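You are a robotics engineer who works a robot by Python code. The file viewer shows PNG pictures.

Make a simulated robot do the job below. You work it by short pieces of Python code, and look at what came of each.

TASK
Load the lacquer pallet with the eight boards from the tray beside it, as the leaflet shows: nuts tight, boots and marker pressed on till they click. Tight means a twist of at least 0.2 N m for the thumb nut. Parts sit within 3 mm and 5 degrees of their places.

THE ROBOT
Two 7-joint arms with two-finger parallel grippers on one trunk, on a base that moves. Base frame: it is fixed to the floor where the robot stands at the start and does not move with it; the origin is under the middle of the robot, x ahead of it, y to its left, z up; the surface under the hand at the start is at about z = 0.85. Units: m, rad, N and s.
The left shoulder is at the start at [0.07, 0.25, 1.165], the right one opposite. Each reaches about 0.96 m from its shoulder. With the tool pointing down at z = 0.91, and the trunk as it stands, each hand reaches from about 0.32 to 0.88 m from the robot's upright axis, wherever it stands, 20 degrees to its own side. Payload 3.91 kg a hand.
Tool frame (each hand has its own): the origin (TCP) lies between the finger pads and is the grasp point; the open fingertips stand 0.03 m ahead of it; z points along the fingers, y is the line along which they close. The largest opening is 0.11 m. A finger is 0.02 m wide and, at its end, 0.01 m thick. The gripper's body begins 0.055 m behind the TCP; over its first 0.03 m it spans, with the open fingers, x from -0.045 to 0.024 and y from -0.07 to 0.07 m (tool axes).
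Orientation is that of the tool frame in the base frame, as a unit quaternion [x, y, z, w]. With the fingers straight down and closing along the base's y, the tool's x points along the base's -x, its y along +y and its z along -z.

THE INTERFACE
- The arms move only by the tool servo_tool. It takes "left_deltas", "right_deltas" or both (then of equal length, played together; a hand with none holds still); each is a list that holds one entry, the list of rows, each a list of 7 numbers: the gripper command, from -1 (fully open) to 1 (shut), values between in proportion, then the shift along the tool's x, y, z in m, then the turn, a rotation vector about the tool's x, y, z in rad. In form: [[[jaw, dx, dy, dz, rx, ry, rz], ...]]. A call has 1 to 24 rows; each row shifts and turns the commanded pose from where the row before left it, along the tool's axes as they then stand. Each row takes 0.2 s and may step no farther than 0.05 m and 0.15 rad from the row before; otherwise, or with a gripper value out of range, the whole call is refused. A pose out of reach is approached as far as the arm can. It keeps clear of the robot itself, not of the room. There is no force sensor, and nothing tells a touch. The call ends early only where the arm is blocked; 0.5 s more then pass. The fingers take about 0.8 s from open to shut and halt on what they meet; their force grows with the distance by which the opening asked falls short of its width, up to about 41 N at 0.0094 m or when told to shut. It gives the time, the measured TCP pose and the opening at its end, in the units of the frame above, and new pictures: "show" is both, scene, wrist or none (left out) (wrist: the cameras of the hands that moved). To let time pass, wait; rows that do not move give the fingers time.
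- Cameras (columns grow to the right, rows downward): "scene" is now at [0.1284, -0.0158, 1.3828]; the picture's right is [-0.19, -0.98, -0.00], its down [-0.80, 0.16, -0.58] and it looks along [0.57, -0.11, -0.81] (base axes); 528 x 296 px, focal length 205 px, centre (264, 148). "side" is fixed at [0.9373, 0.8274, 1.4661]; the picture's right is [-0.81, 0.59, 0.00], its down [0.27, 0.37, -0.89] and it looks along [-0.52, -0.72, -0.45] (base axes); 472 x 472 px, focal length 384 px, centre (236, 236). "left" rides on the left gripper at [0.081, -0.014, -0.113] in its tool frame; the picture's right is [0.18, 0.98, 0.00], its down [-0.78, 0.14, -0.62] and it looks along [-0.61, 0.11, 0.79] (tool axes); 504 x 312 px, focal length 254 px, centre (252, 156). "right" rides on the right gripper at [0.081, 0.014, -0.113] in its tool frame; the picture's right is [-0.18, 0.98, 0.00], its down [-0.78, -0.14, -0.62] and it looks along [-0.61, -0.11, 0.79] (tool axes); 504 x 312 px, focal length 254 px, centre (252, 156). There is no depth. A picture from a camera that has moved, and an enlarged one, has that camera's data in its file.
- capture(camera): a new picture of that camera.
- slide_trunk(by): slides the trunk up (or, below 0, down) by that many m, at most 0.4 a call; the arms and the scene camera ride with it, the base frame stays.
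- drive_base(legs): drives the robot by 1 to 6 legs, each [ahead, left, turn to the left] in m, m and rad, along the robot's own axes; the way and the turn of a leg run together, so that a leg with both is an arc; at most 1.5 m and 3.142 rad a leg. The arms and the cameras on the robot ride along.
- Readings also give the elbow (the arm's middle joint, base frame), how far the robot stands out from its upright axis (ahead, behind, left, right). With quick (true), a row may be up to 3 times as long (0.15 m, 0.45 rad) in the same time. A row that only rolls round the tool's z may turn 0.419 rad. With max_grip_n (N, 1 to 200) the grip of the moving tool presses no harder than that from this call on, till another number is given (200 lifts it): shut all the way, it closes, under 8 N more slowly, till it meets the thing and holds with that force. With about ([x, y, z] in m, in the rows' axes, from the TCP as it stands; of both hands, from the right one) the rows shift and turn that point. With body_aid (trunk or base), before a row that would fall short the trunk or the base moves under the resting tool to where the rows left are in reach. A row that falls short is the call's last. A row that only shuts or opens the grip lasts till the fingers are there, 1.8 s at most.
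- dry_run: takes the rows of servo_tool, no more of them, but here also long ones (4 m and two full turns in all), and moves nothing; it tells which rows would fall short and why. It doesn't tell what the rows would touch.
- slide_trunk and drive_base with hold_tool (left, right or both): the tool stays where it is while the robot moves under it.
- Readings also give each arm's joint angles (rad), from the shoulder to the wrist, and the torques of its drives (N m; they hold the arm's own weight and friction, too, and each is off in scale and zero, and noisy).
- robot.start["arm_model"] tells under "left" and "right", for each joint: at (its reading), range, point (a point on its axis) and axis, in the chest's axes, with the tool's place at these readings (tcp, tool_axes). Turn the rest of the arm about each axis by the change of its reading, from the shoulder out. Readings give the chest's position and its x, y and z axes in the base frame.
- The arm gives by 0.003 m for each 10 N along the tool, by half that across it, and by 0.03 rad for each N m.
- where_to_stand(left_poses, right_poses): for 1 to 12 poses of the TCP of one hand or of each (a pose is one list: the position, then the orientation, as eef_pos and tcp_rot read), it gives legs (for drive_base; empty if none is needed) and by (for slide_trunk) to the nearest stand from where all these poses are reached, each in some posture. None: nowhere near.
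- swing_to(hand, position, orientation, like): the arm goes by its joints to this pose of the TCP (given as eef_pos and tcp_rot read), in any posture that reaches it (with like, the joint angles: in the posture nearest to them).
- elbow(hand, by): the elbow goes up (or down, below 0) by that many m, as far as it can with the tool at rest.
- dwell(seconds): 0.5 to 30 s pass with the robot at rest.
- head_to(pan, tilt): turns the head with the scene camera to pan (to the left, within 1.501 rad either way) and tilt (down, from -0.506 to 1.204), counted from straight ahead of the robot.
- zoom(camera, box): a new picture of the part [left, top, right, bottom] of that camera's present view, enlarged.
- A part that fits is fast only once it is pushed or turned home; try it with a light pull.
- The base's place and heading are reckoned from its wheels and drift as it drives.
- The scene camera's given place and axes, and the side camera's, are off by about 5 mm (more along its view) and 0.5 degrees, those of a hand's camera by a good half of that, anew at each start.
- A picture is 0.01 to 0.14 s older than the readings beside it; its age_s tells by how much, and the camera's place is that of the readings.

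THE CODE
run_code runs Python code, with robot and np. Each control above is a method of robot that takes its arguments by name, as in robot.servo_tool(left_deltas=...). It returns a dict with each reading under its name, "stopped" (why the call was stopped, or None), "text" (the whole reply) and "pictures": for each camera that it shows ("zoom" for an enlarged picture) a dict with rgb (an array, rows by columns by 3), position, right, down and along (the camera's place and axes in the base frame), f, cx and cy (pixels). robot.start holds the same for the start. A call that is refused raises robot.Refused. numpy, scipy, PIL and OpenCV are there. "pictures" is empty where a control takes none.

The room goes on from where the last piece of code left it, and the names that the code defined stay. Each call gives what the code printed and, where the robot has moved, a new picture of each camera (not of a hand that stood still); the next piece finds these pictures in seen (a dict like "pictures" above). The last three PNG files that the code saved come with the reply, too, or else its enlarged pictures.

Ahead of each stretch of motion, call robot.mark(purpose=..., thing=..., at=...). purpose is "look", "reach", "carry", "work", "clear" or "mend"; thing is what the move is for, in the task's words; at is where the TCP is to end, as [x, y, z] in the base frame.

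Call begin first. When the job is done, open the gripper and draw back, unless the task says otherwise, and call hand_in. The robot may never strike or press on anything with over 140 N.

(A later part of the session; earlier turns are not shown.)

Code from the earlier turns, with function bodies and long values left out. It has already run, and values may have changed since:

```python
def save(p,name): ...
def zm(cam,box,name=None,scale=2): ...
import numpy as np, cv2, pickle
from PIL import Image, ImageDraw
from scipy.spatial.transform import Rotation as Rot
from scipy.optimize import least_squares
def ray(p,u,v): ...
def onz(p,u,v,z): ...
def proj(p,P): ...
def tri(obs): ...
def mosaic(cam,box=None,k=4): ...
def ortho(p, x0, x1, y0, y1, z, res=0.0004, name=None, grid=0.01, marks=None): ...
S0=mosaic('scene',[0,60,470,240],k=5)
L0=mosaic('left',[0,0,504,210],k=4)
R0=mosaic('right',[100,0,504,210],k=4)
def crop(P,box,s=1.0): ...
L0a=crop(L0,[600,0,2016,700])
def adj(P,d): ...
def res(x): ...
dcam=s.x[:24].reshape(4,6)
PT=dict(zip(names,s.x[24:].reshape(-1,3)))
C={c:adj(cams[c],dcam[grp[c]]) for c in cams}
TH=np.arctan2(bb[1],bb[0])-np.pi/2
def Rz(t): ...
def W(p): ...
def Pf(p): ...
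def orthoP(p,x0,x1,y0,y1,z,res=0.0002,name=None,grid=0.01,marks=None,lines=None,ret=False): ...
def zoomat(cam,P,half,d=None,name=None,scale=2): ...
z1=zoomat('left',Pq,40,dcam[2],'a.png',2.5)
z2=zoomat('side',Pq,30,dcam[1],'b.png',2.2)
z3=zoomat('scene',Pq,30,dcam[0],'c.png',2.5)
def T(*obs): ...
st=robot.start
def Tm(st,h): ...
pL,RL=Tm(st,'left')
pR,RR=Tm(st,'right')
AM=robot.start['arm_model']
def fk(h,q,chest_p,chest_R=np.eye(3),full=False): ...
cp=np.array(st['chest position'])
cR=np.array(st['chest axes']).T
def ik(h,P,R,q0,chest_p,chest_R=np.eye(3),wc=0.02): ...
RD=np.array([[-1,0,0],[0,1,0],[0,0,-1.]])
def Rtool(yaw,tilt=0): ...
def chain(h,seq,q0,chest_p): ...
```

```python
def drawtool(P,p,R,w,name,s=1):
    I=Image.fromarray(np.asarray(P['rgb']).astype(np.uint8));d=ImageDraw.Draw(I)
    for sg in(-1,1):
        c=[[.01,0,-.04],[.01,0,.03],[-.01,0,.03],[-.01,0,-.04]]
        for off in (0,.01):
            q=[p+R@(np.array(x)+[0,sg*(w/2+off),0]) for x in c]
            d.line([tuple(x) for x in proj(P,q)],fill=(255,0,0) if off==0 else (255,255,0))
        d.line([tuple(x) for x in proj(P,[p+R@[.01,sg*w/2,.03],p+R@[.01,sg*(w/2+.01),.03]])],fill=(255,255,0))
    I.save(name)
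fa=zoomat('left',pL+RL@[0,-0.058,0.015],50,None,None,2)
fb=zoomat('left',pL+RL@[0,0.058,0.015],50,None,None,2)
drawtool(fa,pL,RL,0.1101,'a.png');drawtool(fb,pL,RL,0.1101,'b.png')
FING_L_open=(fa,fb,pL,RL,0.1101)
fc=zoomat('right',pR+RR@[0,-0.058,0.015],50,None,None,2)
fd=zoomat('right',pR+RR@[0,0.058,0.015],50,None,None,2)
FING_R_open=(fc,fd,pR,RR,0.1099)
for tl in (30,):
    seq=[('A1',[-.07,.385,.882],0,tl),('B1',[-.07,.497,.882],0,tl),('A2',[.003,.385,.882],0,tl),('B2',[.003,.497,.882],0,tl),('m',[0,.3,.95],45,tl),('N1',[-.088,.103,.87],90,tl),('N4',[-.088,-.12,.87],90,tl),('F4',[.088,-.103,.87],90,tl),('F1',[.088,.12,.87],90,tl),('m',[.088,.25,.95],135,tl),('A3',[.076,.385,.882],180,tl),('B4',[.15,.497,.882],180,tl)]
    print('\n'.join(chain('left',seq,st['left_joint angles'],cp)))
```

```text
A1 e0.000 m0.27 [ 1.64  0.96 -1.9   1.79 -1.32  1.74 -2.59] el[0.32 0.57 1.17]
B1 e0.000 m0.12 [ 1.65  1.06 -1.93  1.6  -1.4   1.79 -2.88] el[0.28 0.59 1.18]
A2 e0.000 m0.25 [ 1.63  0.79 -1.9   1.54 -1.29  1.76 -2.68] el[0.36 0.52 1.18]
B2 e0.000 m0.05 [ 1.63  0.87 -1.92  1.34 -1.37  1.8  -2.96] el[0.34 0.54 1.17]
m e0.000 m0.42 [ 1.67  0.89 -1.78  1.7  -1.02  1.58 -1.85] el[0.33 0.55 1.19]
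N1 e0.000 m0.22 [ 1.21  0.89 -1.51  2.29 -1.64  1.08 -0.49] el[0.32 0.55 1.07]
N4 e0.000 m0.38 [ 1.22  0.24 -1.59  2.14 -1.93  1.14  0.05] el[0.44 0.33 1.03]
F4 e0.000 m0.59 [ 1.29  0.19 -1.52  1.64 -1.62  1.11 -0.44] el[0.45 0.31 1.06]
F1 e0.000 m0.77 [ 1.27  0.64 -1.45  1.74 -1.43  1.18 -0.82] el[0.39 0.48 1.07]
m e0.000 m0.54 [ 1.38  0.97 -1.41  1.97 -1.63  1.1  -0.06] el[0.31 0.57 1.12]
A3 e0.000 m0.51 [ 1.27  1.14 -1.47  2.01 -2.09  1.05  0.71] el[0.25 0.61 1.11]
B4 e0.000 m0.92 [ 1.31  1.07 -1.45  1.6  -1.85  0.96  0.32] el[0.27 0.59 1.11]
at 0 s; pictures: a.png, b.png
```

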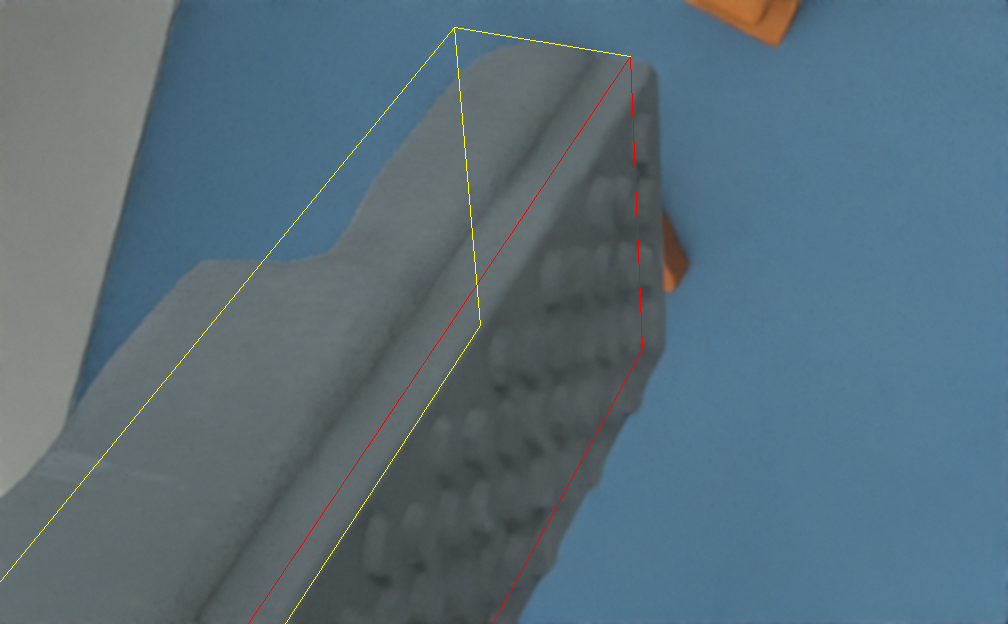

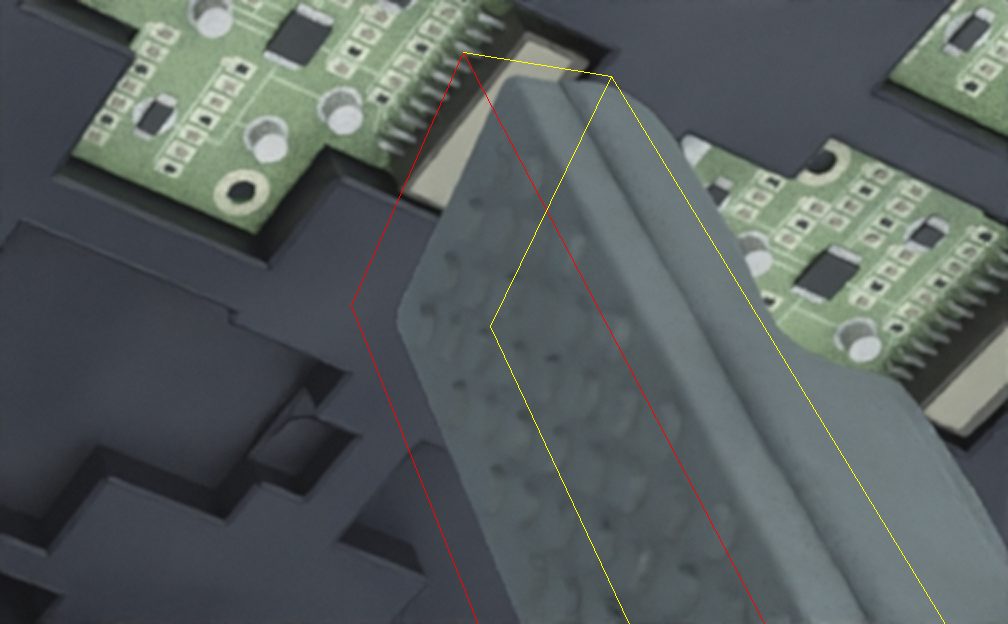

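```python
from scipy.spatial.transform import Slerp
CMD={h:list(Tm(robot.start,h)) for h in('left','right')}
JAW={'left':-1.0,'right':-1.0}
LAST={'r':robot.start}
def jw(w): return float(np.clip(1-w/0.055,-1,1))
def meas(h): return Tm(LAST['r'],h)
def plan(h,wps,v=0.04,w=0.13,blend=0.03,acc=3,start=None,nmin=1):
    """smooth path through (P,R) via points; returns list of poses, one per row"""
    P0,R0_=start if start is not None else CMD[h]
    Ps=[np.array(P0)]+[np.array(x[0],float) for x in wps];Rs=[R0_]+[x[1] for x in wps]
    # dense polyline in (pos, rotation)
    dense=[];dq=[]
    for i in range(len(wps)):
        rv=Rot.from_matrix(Rs[i+1]@Rs[i].T).as_rotvec()
        L=max(np.linalg.norm(Ps[i+1]-Ps[i]),np.linalg.norm(rv)*v/w,1e-5)
        n=max(2,int(np.ceil(L/0.0005)))
        s=np.arange(n)/n
        dense.append(Ps[i]+s[:,None]*(Ps[i+1]-Ps[i]))
        dq.append((Rot.from_rotvec(s[:,None]*rv)*Rot.from_matrix(Rs[i])).as_quat())
    Pd=np.vstack(dense+[Ps[-1][None]]);Q=np.vstack(dq+[Rot.from_matrix(Rs[-1]).as_quat()[None]])
    for i in range(1,len(Q)):
        if Q[i]@Q[i-1]<0:Q[i]*=-1
    A=np.hstack([Pd,Q]);N=len(A);k=int(blend/0.0005)
    if len(wps)>1 and k>0:
        cs=np.vstack([np.zeros(7),np.cumsum(A,0)]);i=np.arange(N);kk=np.minimum(k,np.minimum(i,N-1-i))
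        A=(cs[i+kk+1]-cs[i-kk])/(2*kk+1)[:,None]
    Rr=Rot.from_quat(A[:,3:])
    ds=np.maximum(np.linalg.norm(np.diff(A[:,:3],axis=0),axis=1)/v,(Rr[1:]*Rr[:-1].inv()).magnitude()/w)+1e-9
    S=np.r_[0,np.cumsum(ds)];tot=S[-1]
    for n in range(nmin,200):
        i=np.arange(n);prof=np.minimum(1,np.minimum((i+0.7)/acc,(n-i-0.5)/acc))
        if prof.sum()>=tot:break
    s=np.cumsum(prof)/prof.sum()*tot
    B=np.stack([np.interp(s,S,A[:,j]) for j in range(7)],1);B[-1]=A[-1]
    return [(b[:3],Rot.from_quat(b[3:]).as_matrix()) for b in B]
def torows(h,poses,jaws):
    P,R=CMD[h];rows=[]
    for (p,r),j in zip(poses,jaws):
        rows.append([float(j)]+[float(x) for x in R.T@(p-P)]+[float(x) for x in Rot.from_matrix(R.T@r).as_rotvec()]);P,R=p,r
    return rows
def report(h):
    p,R=meas(h);r=LAST['r']
    print('t%.1f %s tcp(P) %s err(P,mm) %s rot %s w %.4f q %s'%(r['time'],h,np.round(Pf(p)*1000,1),np.round((p-CMD[h][0])@Rz(TH)*1000,2),np.round(Rot.from_matrix(R@CMD[h][1].T).as_rotvec()@Rz(TH),4),r[h+'_grip_width'],np.round(r[h+'_joint angles'],2)),'STOP '+str(r['stopped']) if r['stopped'] else '')
def play(h,poses,jaws=None,quiet=False,**kw):
    if jaws is None: jaws=JAW[h]
    if np.isscalar(jaws): jaws=[jaws]*len(poses)
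    rows=torows(h,poses,jaws)
    nch=int(np.ceil(len(rows)/24));sz=int(np.ceil(len(rows)/nch))
    for i in range(0,len(rows),sz):
        r=robot.servo_tool(**{h+'_deltas':[rows[i:i+sz]]},**kw);LAST['r']=r
        e=min(i+sz,len(rows))-1
        CMD[h]=[np.array(poses[e][0]),poses[e][1]];JAW[h]=jaws[e]
        if r['stopped']:
            report(h);print(r['text']);raise RuntimeError('stopped')
    if not quiet: report(h)
    return r
def dry(h,poses):
    rows=torows(h,poses,[JAW[h]]*len(poses))
    if len(rows)>24:
        idx=np.unique(np.linspace(0,len(poses)-1,24).round().astype(int));rows=torows(h,[poses[i] for i in idx],[JAW[h]]*len(idx))
    return robot.dry_run(**{h+'_deltas':[rows]})['text']
def go(h,wps,jaw=None,max_grip_n=None,quiet=False,**kw):
    ps=plan(h,wps,**kw)
    k={} if max_grip_n is None else {'max_grip_n':max_grip_n}
    return play(h,ps,jaw,quiet=quiet,**k)
def hold(h,jaw,n=1,**kw): return play(h,[tuple(CMD[h])]*n,jaw,**kw)
def tcp_for(Ppal,R,pt): return W(Ppal)-R@np.array(pt)
KPT=[-0.01,0,0.03]   # lowest fingertip edge with the lean
Rg=Rtool(0,30)
tgt=tcp_for([-0.0685+0.0037,0.3835,0.888+0.022],Rg,KPT)
mid=tgt+[0,0,0.06]
ps=plan('left',[(mid,Rg),(tgt,Rg)],blend=0.04)
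print(len(ps),dry('left',ps))
robot.mark(purpose='reach',thing='board',at=list(tgt))
r=play('left',ps,jw(0.0175))
print(r['text'])
```

```text
12 every row is in reach
t3.5 left tcp(P) [-58.7 384.1 940.1] err(P,mm) [-0.19  0.64 -0.88] rot [ 0.0014 -0.0031  0.0025] w 0.0179 q [ 1.64  1.   -1.81  1.83 -1.3   1.82 -2.56] 
time: 3.5
left_eef_pos: [0.4759, 0.3436, 0.9401]
left_tcp_rot: [0.125, 0.958, 0.034, -0.255]
left_grip_width: 0.0179
left_joint angles: [1.641, 0.997, -1.812, 1.834, -1.304, 1.822, -2.559]
left_joint torques: [11.12, -0.56, 6.47, 0.27, 0.29, 0.51, -0.14]
left_elbow: [0.3044, 0.5756, 1.1734]
right_eef_pos: [0.4303, -0.3836, 1.1549]
right_tcp_rot: [0.0, 1.0, 0.0, -0.001]
right_grip_width: 0.1099
right_joint angles: [1.649, 1.278, -1.115, 2.086, -1.271, 2.012, -2.262]
right_joint torques: [13.04, -0.09, 6.84, -1.85, 0.15, -0.18, 0.26]
right_elbow: [0.2045, -0.6257, 1.1807]
left joints allow a turn about the tool's z of: [0.349, -5.76]
trunk travel left (down, up): [-0.6, 0.34]
robot x, y, heading: [0.0015, -0.0012, 0.0]
stands out: [0.633, 0.29, 0.654, 0.707]
chest position: [0.004, -0.0005, 1.162]
chest axes: [[1.0, 0.0, -0.0032], [0.0, 1.0, 0.0003], [0.0032, -0.0003, 1.0]]
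head pan, tilt: [-0.194, 0.948]
at 4 s; pictures: scene, left, side
```

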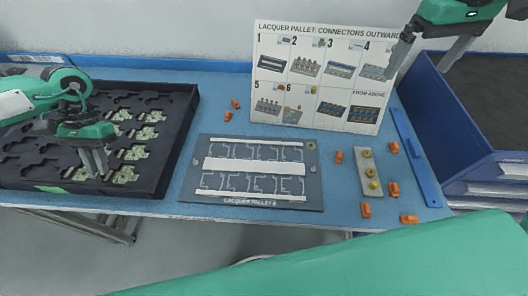

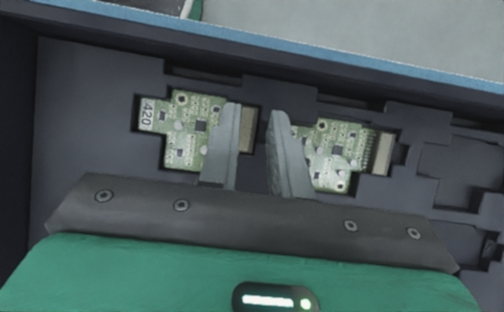

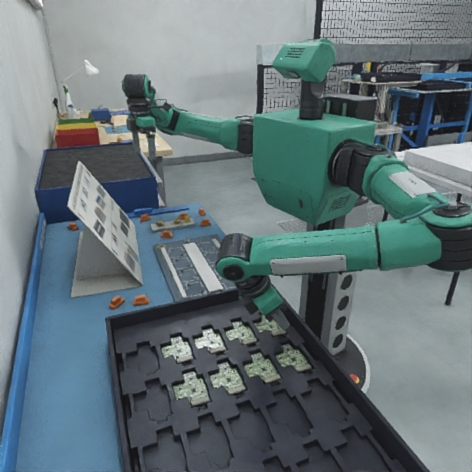

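```python
pL1,RL1=meas('left')
L1=mosaic('left',[110,60,410,210],k=5)
drawtool(L1,pL1,RL1,0.0179,'a.png')
g1=zoomat('left',pL1+RL1@[0,0,0.02],48,None,None,2.5)
drawtool(g1,pL1,RL1,0.0179,'b.png')
g2=zoomat('side',pL1+RL1@[0,0,0.035],30,dcam[1],None,2)
drawtool(g2,pL1,RL1,0.0179,'c.png')
print({k:v for k,v in L1.items() if k!='rgb'})
```

```text
{'position': array([0.4561, 0.3321, 1.0788]), 'right': array([0.104 , 0.9905, 0.0908]), 'down': array([ 0.9822, -0.1166,  0.147 ]), 'along': array([ 0.1561,  0.0739, -0.9849]), 'f': 1271.5, 'cx': 710.0, 'cy': 480.0, 'age_s': 0.052}
at 4 s; pictures: a.png, b.png, c.png
```

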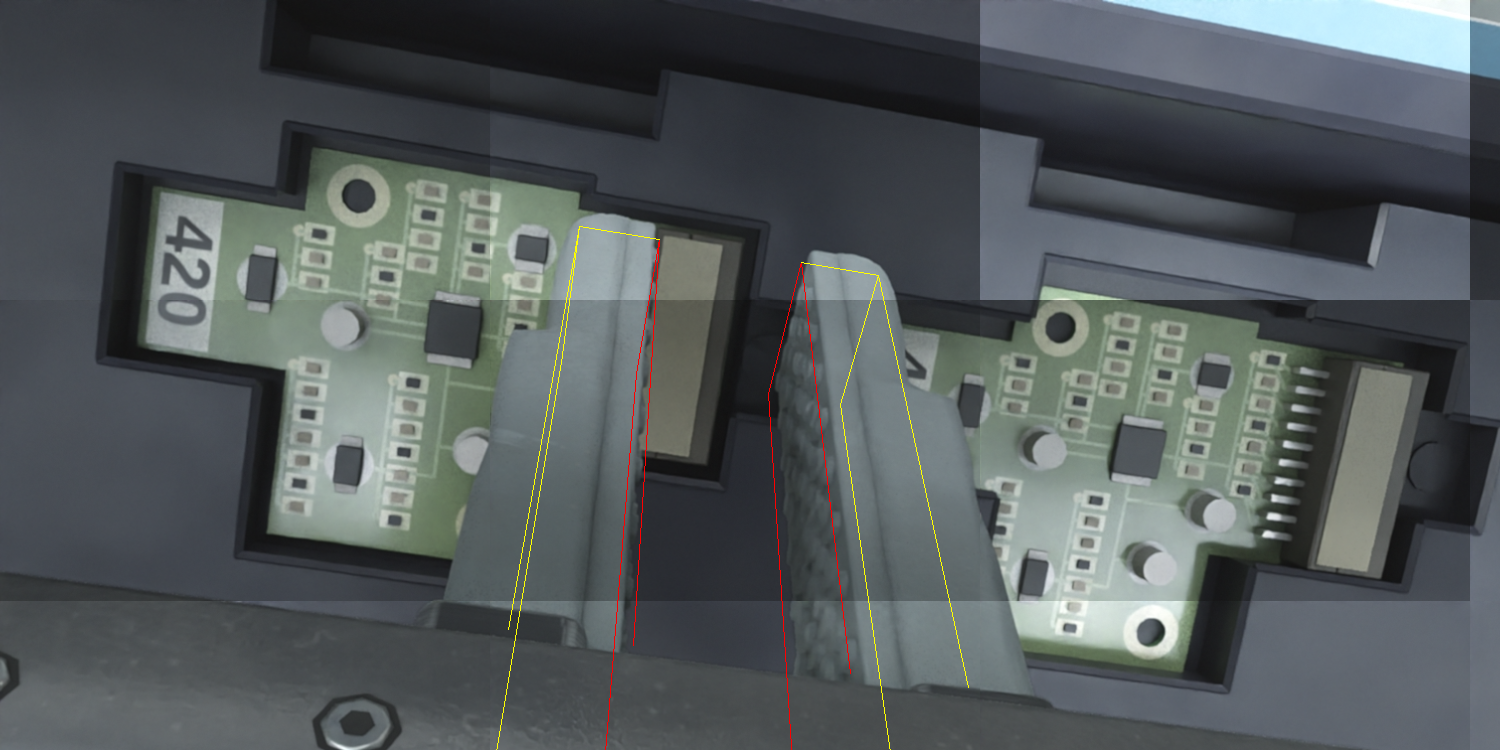

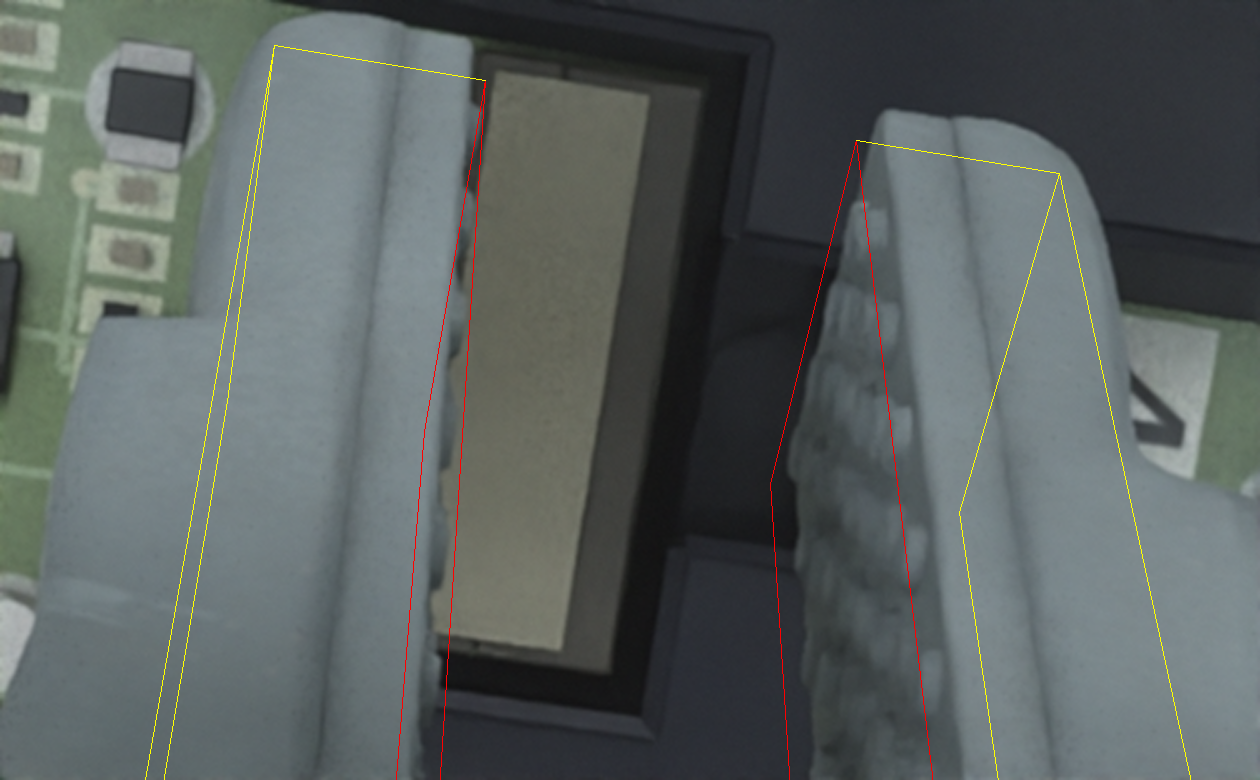

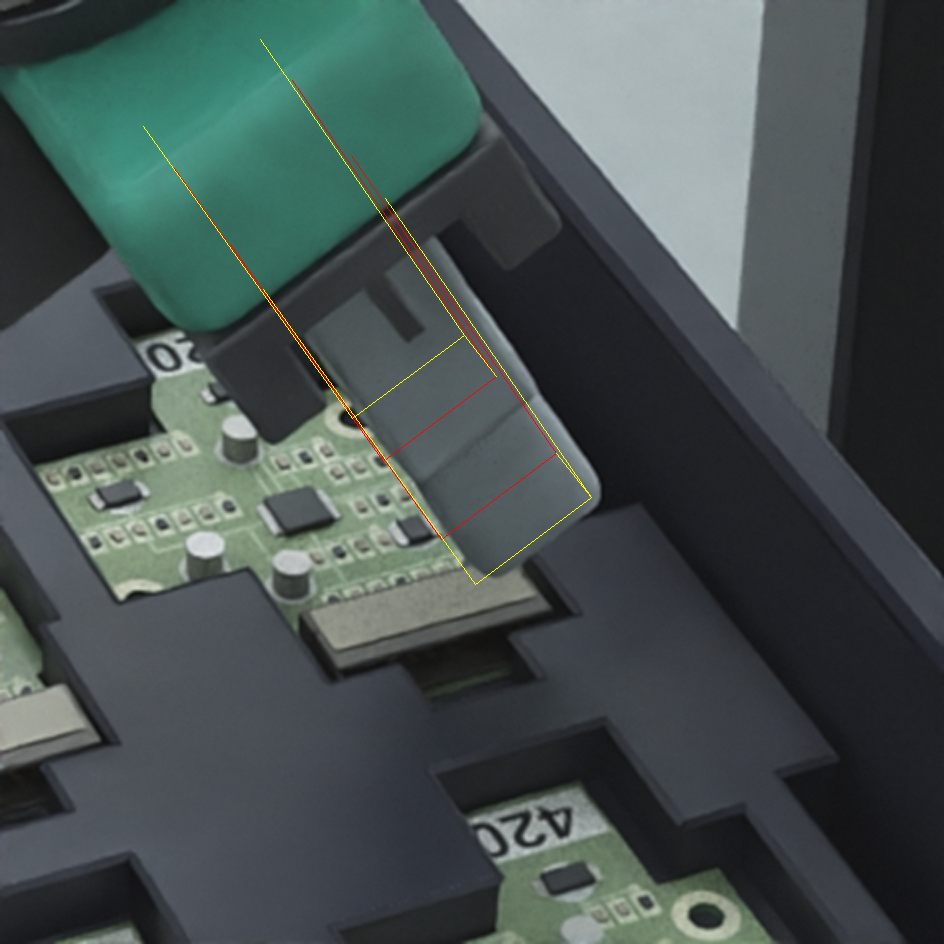

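```python
def camR(P): 
    M=np.array([P['right'],P['down'],P['along']]).T
    U,_,Vt=np.linalg.svd(M);return U@Vt
for P,p,R in((L0,pL,RL),(L1,pL1,RL1),(R0,pR,RR)):
    print(R.T@(P['position']-p),'\n',(R.T@camR(P)).T)
r=robot.capture(camera='left');print(r.keys(),r['pictures']['left']['position'])
print(seen['left']['position'])
```

```text
[ 0.081  -0.0134 -0.1121] 
 [[ 0.176   0.9844 -0.0001]
 [-0.775   0.1385 -0.6166]
 [-0.6069  0.1086  0.7873]]
[ 0.083  -0.016  -0.1123] 
 [[ 0.1781  0.984  -0.001 ]
 [-0.7766  0.1399 -0.6143]
 [-0.6043  0.1102  0.7891]]
[ 0.0816  0.0136 -0.113 ] 
 [[-0.177   0.9842 -0.0014]
 [-0.7756 -0.1404 -0.6154]
 [-0.6059 -0.1078  0.7882]]
dict_keys(['stopped', 'text', 'taken', 'pictures']) [0.4561 0.3321 1.0788]
[0.4561 0.3321 1.0788]
at 4 s; pictures: none, as the robot has not moved
```

```python
r=robot.dry_run(left_deltas=[[[JAW['left'],0,0,0,0,0,0]]]);print(r.keys())
r=robot.dwell(seconds=0.5);LAST['r']=r;report('left');print(r['left_eef_pos'],r['left_tcp_rot'],r['chest position'])
P=robot.capture(camera='left')['pictures']['left'];print(P['position'],P['right'],P['down'])
p,R=meas('left');print(R.T@(P['position']-p),'\n',(R.T@camR(P)).T)
```

```text
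dict_keys(['stopped', 'text', 'every row is in reach', 'pictures'])
t4.0 left tcp(P) [-58.6 384.2 940.1] err(P,mm) [-0.1   0.67 -0.88] rot [ 0.0014 -0.0031  0.0025] w 0.0179 q [ 1.64  1.   -1.81  1.83 -1.3   1.82 -2.56] 
[0.476, 0.3436, 0.9401] [0.125, 0.958, 0.034, -0.255] [0.004, -0.0005, 1.162]
[0.4562 0.3321 1.0788] [0.1038 0.9905 0.0908] [ 0.9823 -0.1164  0.1469]
[ 0.083  -0.016  -0.1123] 
 [[ 0.1783  0.984  -0.0009]
 [-0.7766  0.1401 -0.6142]
 [-0.6042  0.1102  0.7891]]
at 4 s; pictures: scene, side
```

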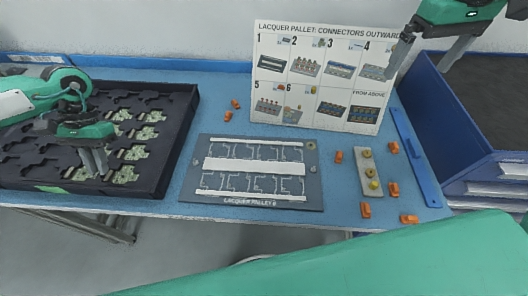

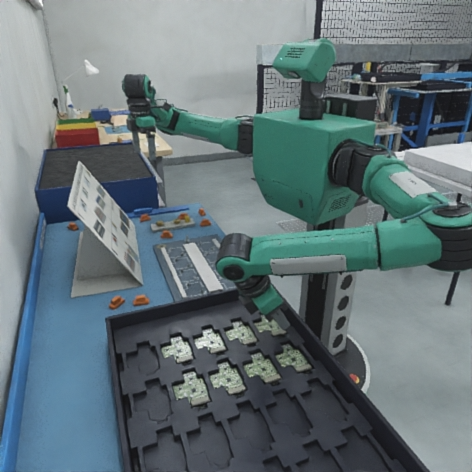

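```python
Pr=robot.capture(camera='right')['pictures']['right'];print(Pr['position'],Pr['right'],Pr['down'],'\n',R0['position'],R0['right'],R0['down'])
Ps=robot.capture(camera='scene')['pictures']['scene'];print(Ps['position'],Ps['right'],Ps['down'],'\n',S0['position'],S0['right'],S0['down'])
R1=mosaic('right',[100,0,504,70],k=4)
def shift(a,b,box):
    l,t,r_,bt=box
    A=cv2.cvtColor(a['rgb'][t:bt,l:r_],cv2.COLOR_RGB2GRAY);B=cv2.cvtColor(b['rgb'][max(0,t-20):bt+20,l-20:r_+20],cv2.COLOR_RGB2GRAY)
    m=cv2.matchTemplate(B,A,cv2.TM_CCOEFF_NORMED);_,mx,_,lc=cv2.minMaxLoc(m);return lc[0]-20,lc[1]-20,round(mx,3)
print(shift(R0,R1,[980,110,1090,220]),shift(R0,R1,[290,50,390,200]))
print(proj(R0,PT['mhole']),proj(R1,PT['mhole']))
print('cmd-based camera',CMD['left'][0]+CMD['left'][1]@[0.081,-0.014,-0.113],L1['position'])
```

```text
[ 0.3504 -0.3709  1.2678] [0.1789 0.9839 0.0017] [ 0.7763 -0.1423  0.6142] 
 [ 0.351  -0.3712  1.268 ] [0.177  0.9842 0.0011] [ 0.7768 -0.1403  0.6138]
[ 0.1279 -0.0148  1.3819] [-0.193  -0.9812  0.0004] [-0.7986  0.1568 -0.5811] 
 [ 0.1284 -0.0158  1.3828] [-0.193  -0.9812 -0.0003] [-0.7988  0.1573 -0.5807]
(-3, 1, 0.995) (-2, 1, 0.979)
[1033.8876  161.24  ] [1033.1776  161.6509]
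cmd-based camera [0.4591 0.3329 1.0793] [0.4561 0.3321 1.0788]
at 4 s; pictures: 127_zoom.png, 128_zoom.png, 129_zoom.png
```

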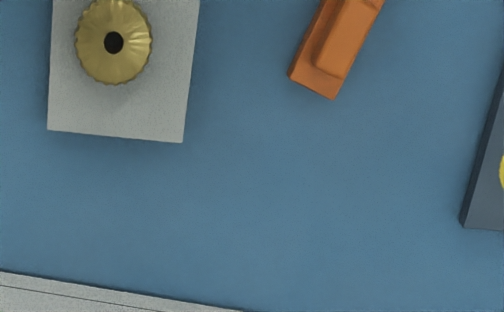

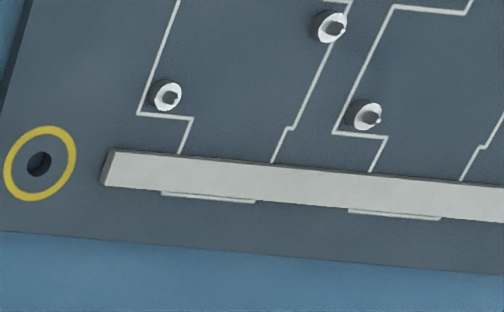

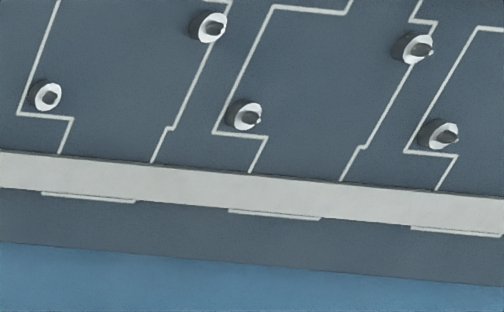

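```python
def nomcam(h):
    s=1 if h=='left' else -1
    rt=np.array([0.1772*s,0.9842,0]);al=np.array([-0.6057,0.109*s,0.7882]);al-=rt*(al@rt);al/=np.linalg.norm(al)
    return dict(position=np.array([0.0812,-0.0142*s,-0.1128]),right=rt,down=np.cross(al,rt),along=al)
def incam(P,M): 
    Q=dict(P);Q.update(M);return Q
def circ(P,u,v,rad,dark=True):
    g=cv2.cvtColor(np.asarray(P['rgb']).astype(np.uint8),cv2.COLOR_RGB2GRAY).astype(float)
    for _ in range(4):
        y,x=np.mgrid[int(v-rad):int(v+rad)+1,int(u-rad):int(u+rad)+1];m=(x+.5-u)**2+(y+.5-v)**2<rad**2
        a=g[y,x];lo,hi=np.percentile(a[m],[5,90]);w=np.clip(((lo+hi)/2-a)/(hi-lo)*4+0.5,0,1)*m
        if not dark: w=(1-w)*m
        u=(w*(x+.5)).sum()/w.sum();v=(w*(y+.5)).sum()/w.sum()
    return u,v
def screws(h,uvs):
    out=[];ims=[]
    for u,v in uvs:
        z=robot.zoom(camera=h,box=[u-42,v-26,u+42,v+26])['pictures']['zoom']
        uu,vv=circ(z,252,156,24);out.append((z,uu,vv))
        I=Image.fromarray(z['rgb'].astype(np.uint8));d=ImageDraw.Draw(I);d.line([(uu-4,vv),(uu+4,vv)],fill='red');d.line([(uu,vv-4),(uu,vv+4)],fill='red');ims.append(np.array(I)[80:230,170:340])
    return out,np.hstack(ims)
scL,im=screws('left',[(103,196),(181,205),(350,226),(414,233)]);Image.fromarray(im).resize((1360,300)).save('a.png')
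def fitmount(h,tips,sc):
    N=nomcam(h)
    def rs(x):
        M=adj(N,x[:6]);e,xc,zc,sx,sz=x[6:11];ys=x[11:15]
        r=list(x[:3]/0.002)+list(x[3:6]/0.004)+[(e-0.0007)/0.0005,(xc-0.0095)/0.0005,(zc-0.0298)/0.0003,(sx-0.024)/0.002,(sz+0.06)/0.01]
        for P,u,v,sgx,sgy,w in tips:
            r+=list((proj(incam(P,M),[sgx*xc,sgy*(w/2+e),zc])-[u,v])/P['f']*0.17/0.00025)
        for (P,u,v),y in zip(sc,ys):
            r+=list((proj(incam(P,M),[sx,y,sz])-[u,v])/P['f']*0.08/0.00008)
        return np.array(r)
    s=least_squares(rs,np.r_[np.zeros(6),0.0007,0.0095,0.0298,0.024,-0.06,-0.05,-0.03,0.02,0.04])
    print(s.x,'\n',np.round(s.fun,1));return adj(N,s.x[:6]),s.x
tipsL=[(fa,655,68,1,-1,.1101),(fa,665,350,-1,-1,.1101),(fb,511,77,1,1,.1101),(fb,397,318,-1,1,.1101),(g1,472,39,1,-1,.0179),(g1,882,111,1,1,.0179),(g1,793,455,-1,1,.0179)]
MNT={};MNT['left'],xm=fitmount('left',tipsL,scL)
I3=np.eye(3);Z3=np.zeros(3)
drawtool(incam(g1,MNT['left']),Z3,I3,0.0179,'b.png')
```

```text
[-0.0004 -0.0016  0.001   0.0006 -0.     -0.0017  0.0008  0.0097  0.0298  0.0239 -0.0642 -0.0461 -0.0255  0.0249  0.0457] 
 [-0.2 -0.8  0.5  0.2 -0.  -0.4  0.2  0.4 -0.1 -0.1 -0.4 -0.2  0.1 -0.3  0.9 -0.3 -0.9 -0.   0.1  0.2  0.8  0.1 -0.1  0.5 -1.1 -0.   0.3  0.1 -0.5  0.1 -1.1
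 -0.2  1.4]
at 4 s; pictures: a.png, b.png
```

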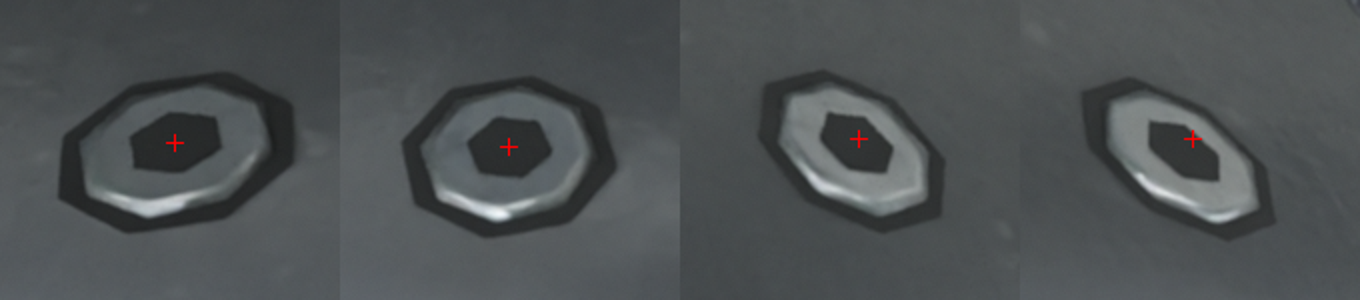

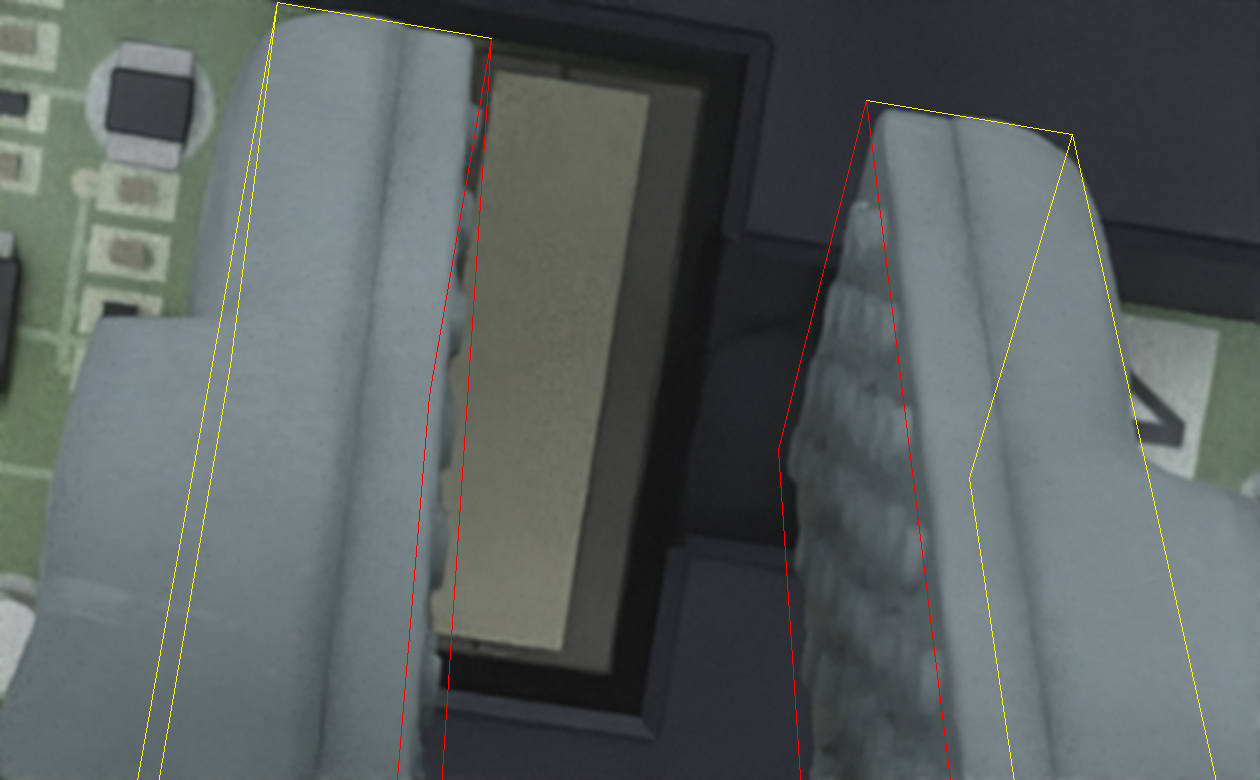

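```python
def toolR(h,P):
    N=nomcam(h);Rc=camR(P)@camR(N).T
    Rm=meas(h)[1]
    return Rot.from_matrix([Rc,Rc,Rm]).mean().as_matrix()
def hc(h,P,pose=None):
    p,R=pose if pose is not None else (CMD[h][0],toolR(h,P))
    M=MNT[h];Q=dict(P);Q['position']=p+R@M['position']
    for k in('right','down','along'):Q[k]=R@M[k]
    Q['tool']=(np.array(p),R);Q['given']=np.array(P['position'])
    return Q
L1c=hc('left',L1)
def foot(pose,w,th=0.010):
    p,R=pose;out=[]
    for sg in(-1,1):
        c=[[.01,sg*w/2,.03],[.01,sg*(w/2+th),.03],[-.01,sg*(w/2+th),.03],[-.01,sg*w/2,.03],[.01,sg*w/2,.03]]
        out.append([Pf(p+R@np.array(x)) for x in c])
    return out
orthoP(L1c,-0.11,-0.02,0.29,0.53,0.888,res=0.00016,name='a.png',lines=foot(L1c['tool'],0.0179));
orthoP(L1c,-0.11,-0.02,0.29,0.53,0.8785,res=0.00016,name='b.png');
print(Pf(L1c['position']),Pf(L1c['given']))
for n,(u,v) in {'A1h2':(358,195),'B1h2':(1060,327),'B1h1':(1151,632)}.items():
    u,v=circ(L1,u,v,24);print(n,Pf(onz(L1c,u,v,0.8785))*1000)
for n,(u,v) in {'A3h1':(768,394),'A3h2':(792,257),'A2h1':(900,220),'A2h2':(941,49),'A4h1':(663,534),'A4h2':(677,421)}.items():
    u,v=circ(L0a,u,v,12);print(n,Pf(onz(C['L'],u,v,0.8785))*1000)
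```

```text
[-0.0728  0.3674  1.0781] [-0.0748  0.3679  1.0788]
A1h2 [-81.0431 330.6414 878.5   ]
B1h2 [-78.7148 442.1163 878.5   ]
B1h1 [-31.2911 467.7103 878.5   ]
A3h1 [109.834  360.2524 878.5   ]
A3h2 [ 61.778  333.4206 878.5   ]
A2h1 [ 35.2699 360.6981 878.5   ]
A2h2 [-12.0872 334.2968 878.5   ]
A4h1 [185.7853 362.7981 878.5   ]
A4h2 [132.673  330.6269 878.5   ]
at 4 s; pictures: a.png, b.png
```

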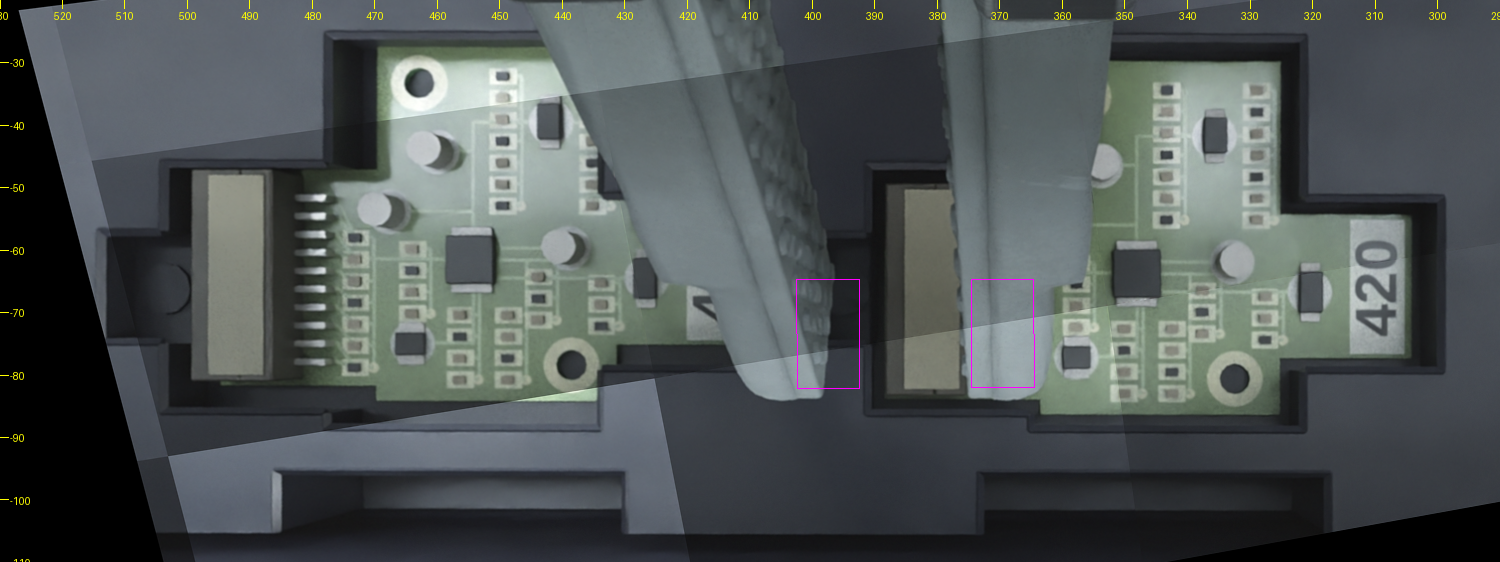

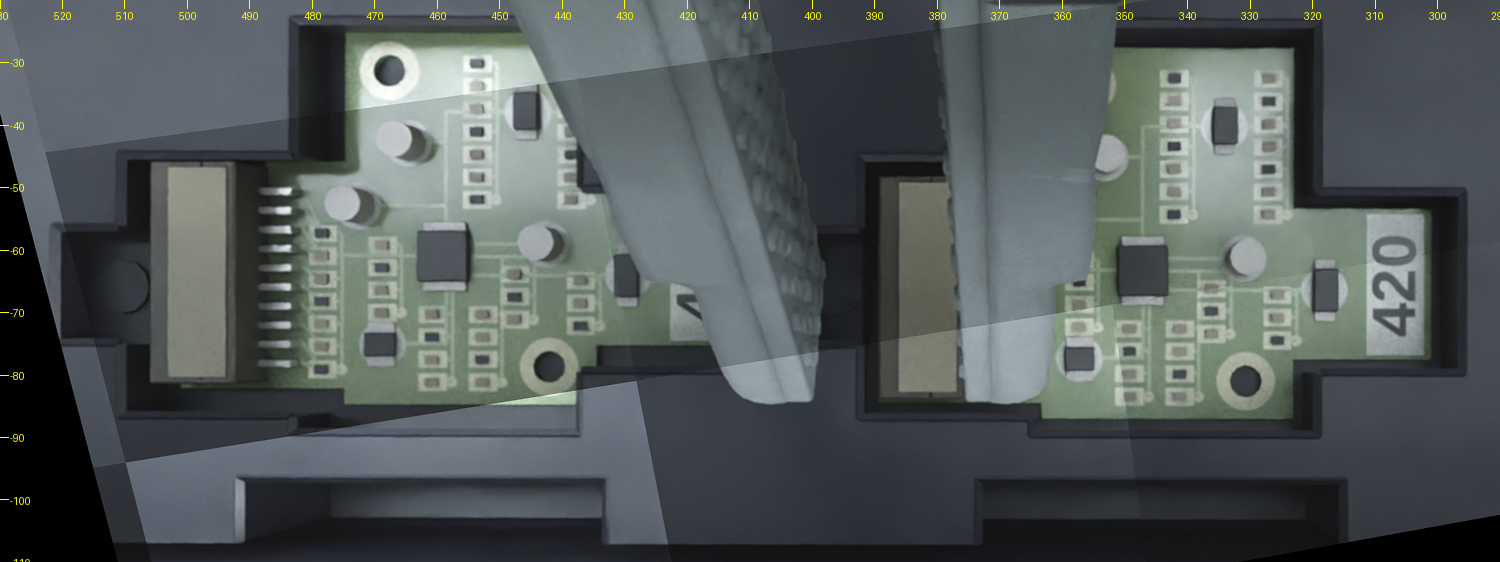

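```python
Rg=Rtool(0,30)
tgt=tcp_for([-0.0626,0.3801,0.8815],Rg,KPT)
robot.mark(purpose='reach',thing='board',at=list(tgt))
go('left',[(tgt+[0,0,0.014],Rg),(tgt,Rg)],v=0.008,blend=0.004,acc=2)
print(LAST['r']['left_joint torques'])
L2=hc('left',mosaic('left',[130,70,330,190],k=5))
orthoP(L2,-0.1,-0.025,0.29,0.43,0.888,res=0.00012,name='a.png',lines=foot(L2['tool'],0.0179));
g2=zoomat('side',W([-0.065,0.39,0.888]),30,dcam[1],'b.png',2)
print(Pf(L2['position']),Pf(L2['given']))
```

```text
t5.5 left tcp(P) [-56.6 381.4 912.2] err(P,mm) [-0.31  1.29 -0.28] rot [ 0.0011 -0.0012  0.0026] w 0.0179 q [ 1.62  0.98 -1.85  1.82 -1.33  1.77 -2.57] 
[11.31, -0.04, 6.77, 0.39, 0.11, 0.3, -0.07]
[-0.0707  0.364   1.0496] [-0.0713  0.3669  1.0495]
at 6 s; pictures: scene, left, side, a.png, b.png
```

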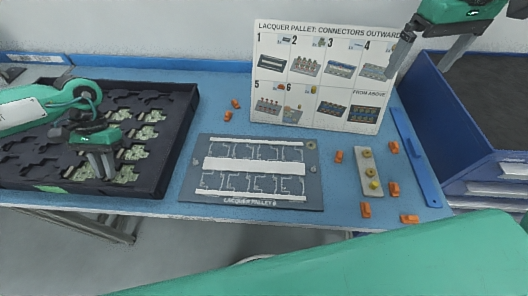

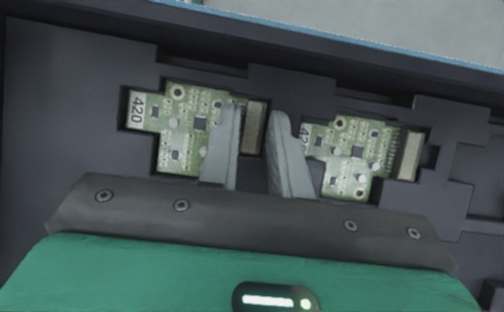

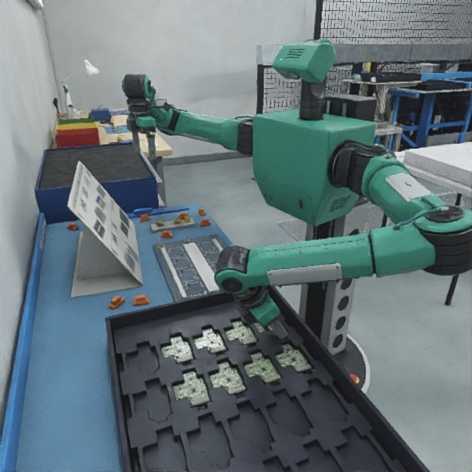

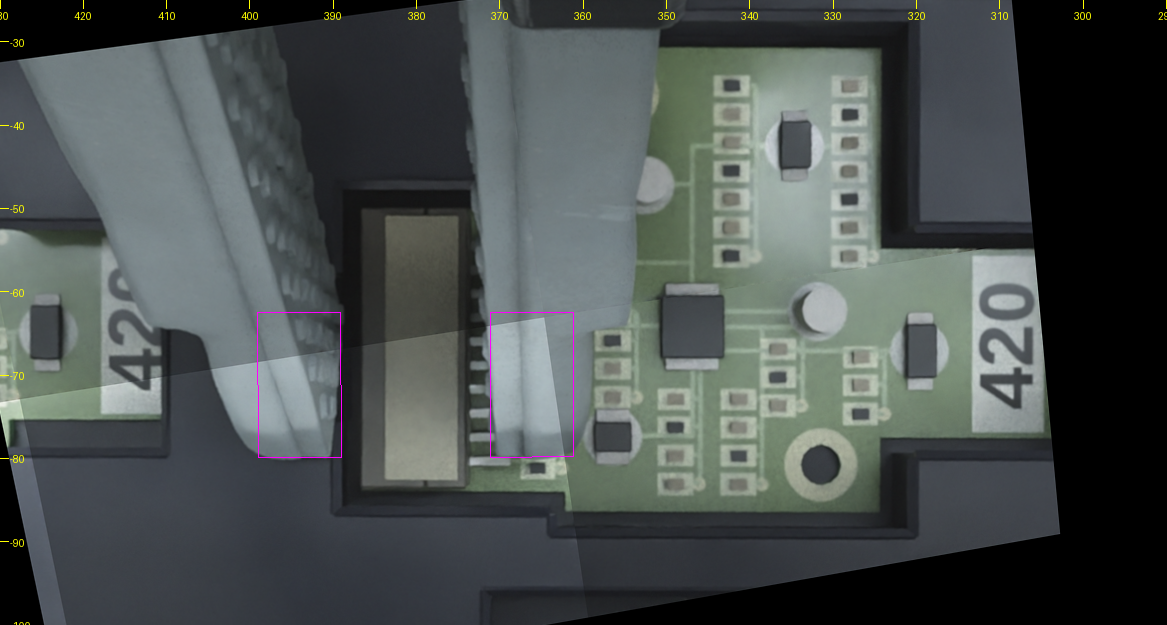

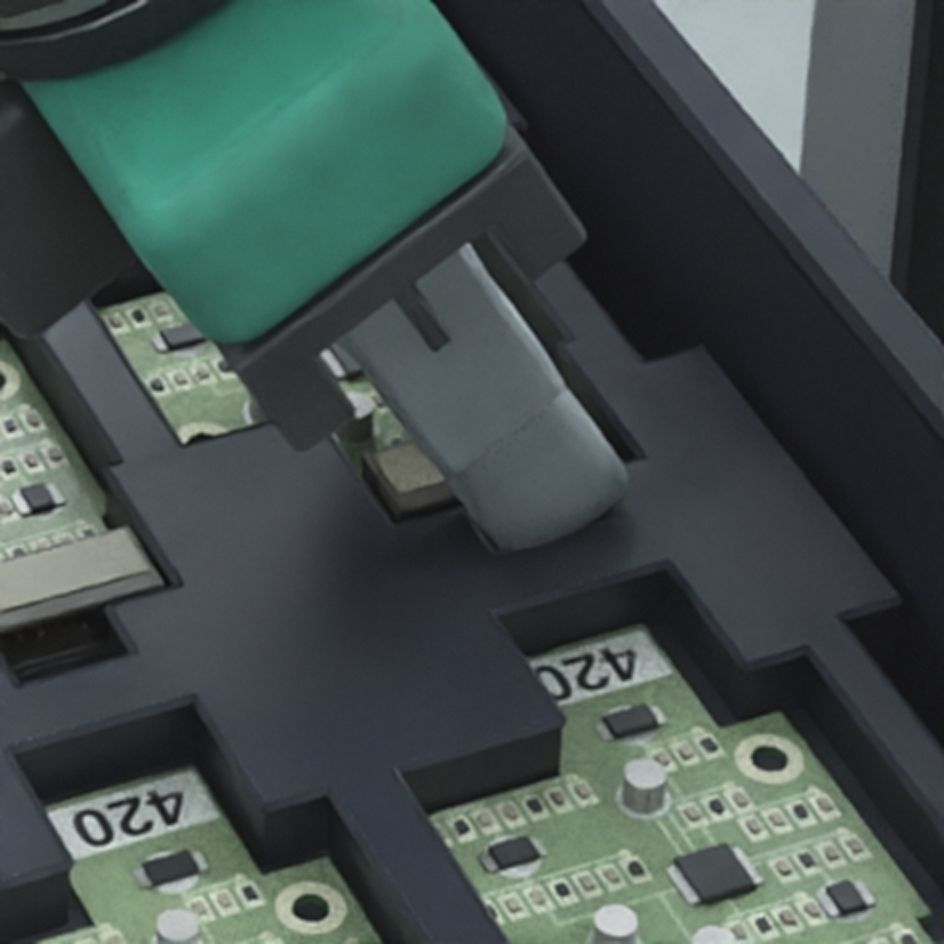

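```python
def gray(im): return cv2.cvtColor(im,cv2.COLOR_RGB2GRAY).astype(np.float32)
def hp(g,s=8): 
    g=cv2.GaussianBlur(g,(0,0),1.0);m=cv2.GaussianBlur(g,(0,0),s);d=g-m
    return d/np.sqrt(cv2.GaussianBlur(d*d,(0,0),s*1.5)+30)
def reg(A,B,box,z,res=0.00012,mask=None):
    a=hp(gray(orthoP(A,*box,z,res=res)));b=hp(gray(orthoP(B,*box,z,res=res)))
    sh,_=cv2.phaseCorrelate(a,b,cv2.createHanningWindow(a.shape[::-1],cv2.CV_32F))
    M=np.array([[1,0,sh[0]],[0,1,sh[1]]],np.float32)
    cc,M=cv2.findTransformECC(a,b,M,cv2.MOTION_AFFINE,(3,100,1e-6),mask,3)
    c=np.array([a.shape[1]/2,a.shape[0]/2]);d=(M[:,:2]@c+M[:,2]-c)*res
    return round(cc,3),np.round(M[:,:2],4),'shift a,b mm',np.round([-d[1]*1000,-d[0]*1000],2)
print(reg(L1c,L2,[-0.086,-0.03,0.323,0.347],0.8785))
orthoP(L2,-0.1,-0.025,0.29,0.43,0.8785,res=0.00012,name='a.png');
```

```text
(0.944, array([[ 0.9915, -0.0003],
       [ 0.0008,  0.9939]], dtype=float32), 'shift a,b mm', array([-0.52, -1.14]))
at 6 s; pictures: a.png
```

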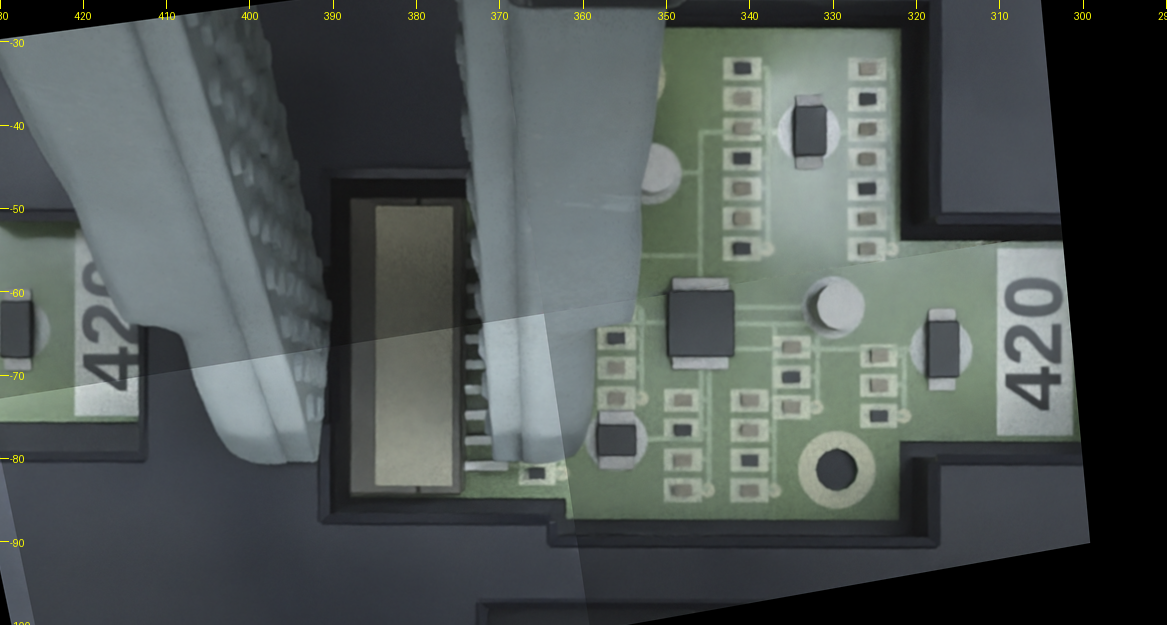

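```python
hold('left',1.0,max_grip_n=20)
p,R=CMD['left']
robot.mark(purpose='carry',thing='board',at=list(p+[0,0,0.05]))
go('left',[(p+[0,0,0.05],R)],v=0.015,acc=3)
L3=hc('left',mosaic('left',[110,70,330,190],k=5));save(L3,'a.png')
g2=zoomat('side',W([-0.065,0.36,0.92]),35,dcam[1],'b.png',2)
g3=zoomat('scene',W([-0.065,0.36,0.92]),35,dcam[0],'c.png',2)
```

```text
t6.3 left tcp(P) [-56.7 381.2 912.1] err(P,mm) [-0.47  1.14 -0.38] rot [ 0.0031 -0.001   0.002 ] w 0.0119 q [ 1.62  0.98 -1.85  1.82 -1.33  1.77 -2.57] 
t8.0 left tcp(P) [-57.3 380.2 962.4] err(P,mm) [-1.01  0.07 -0.08] rot [ 0.0011 -0.0012  0.0026] w 0.0119 q [ 1.68  0.99 -1.8   1.84 -1.26  1.86 -2.54]
at 8 s; pictures: scene, left, side, a.png, b.png, c.png
```

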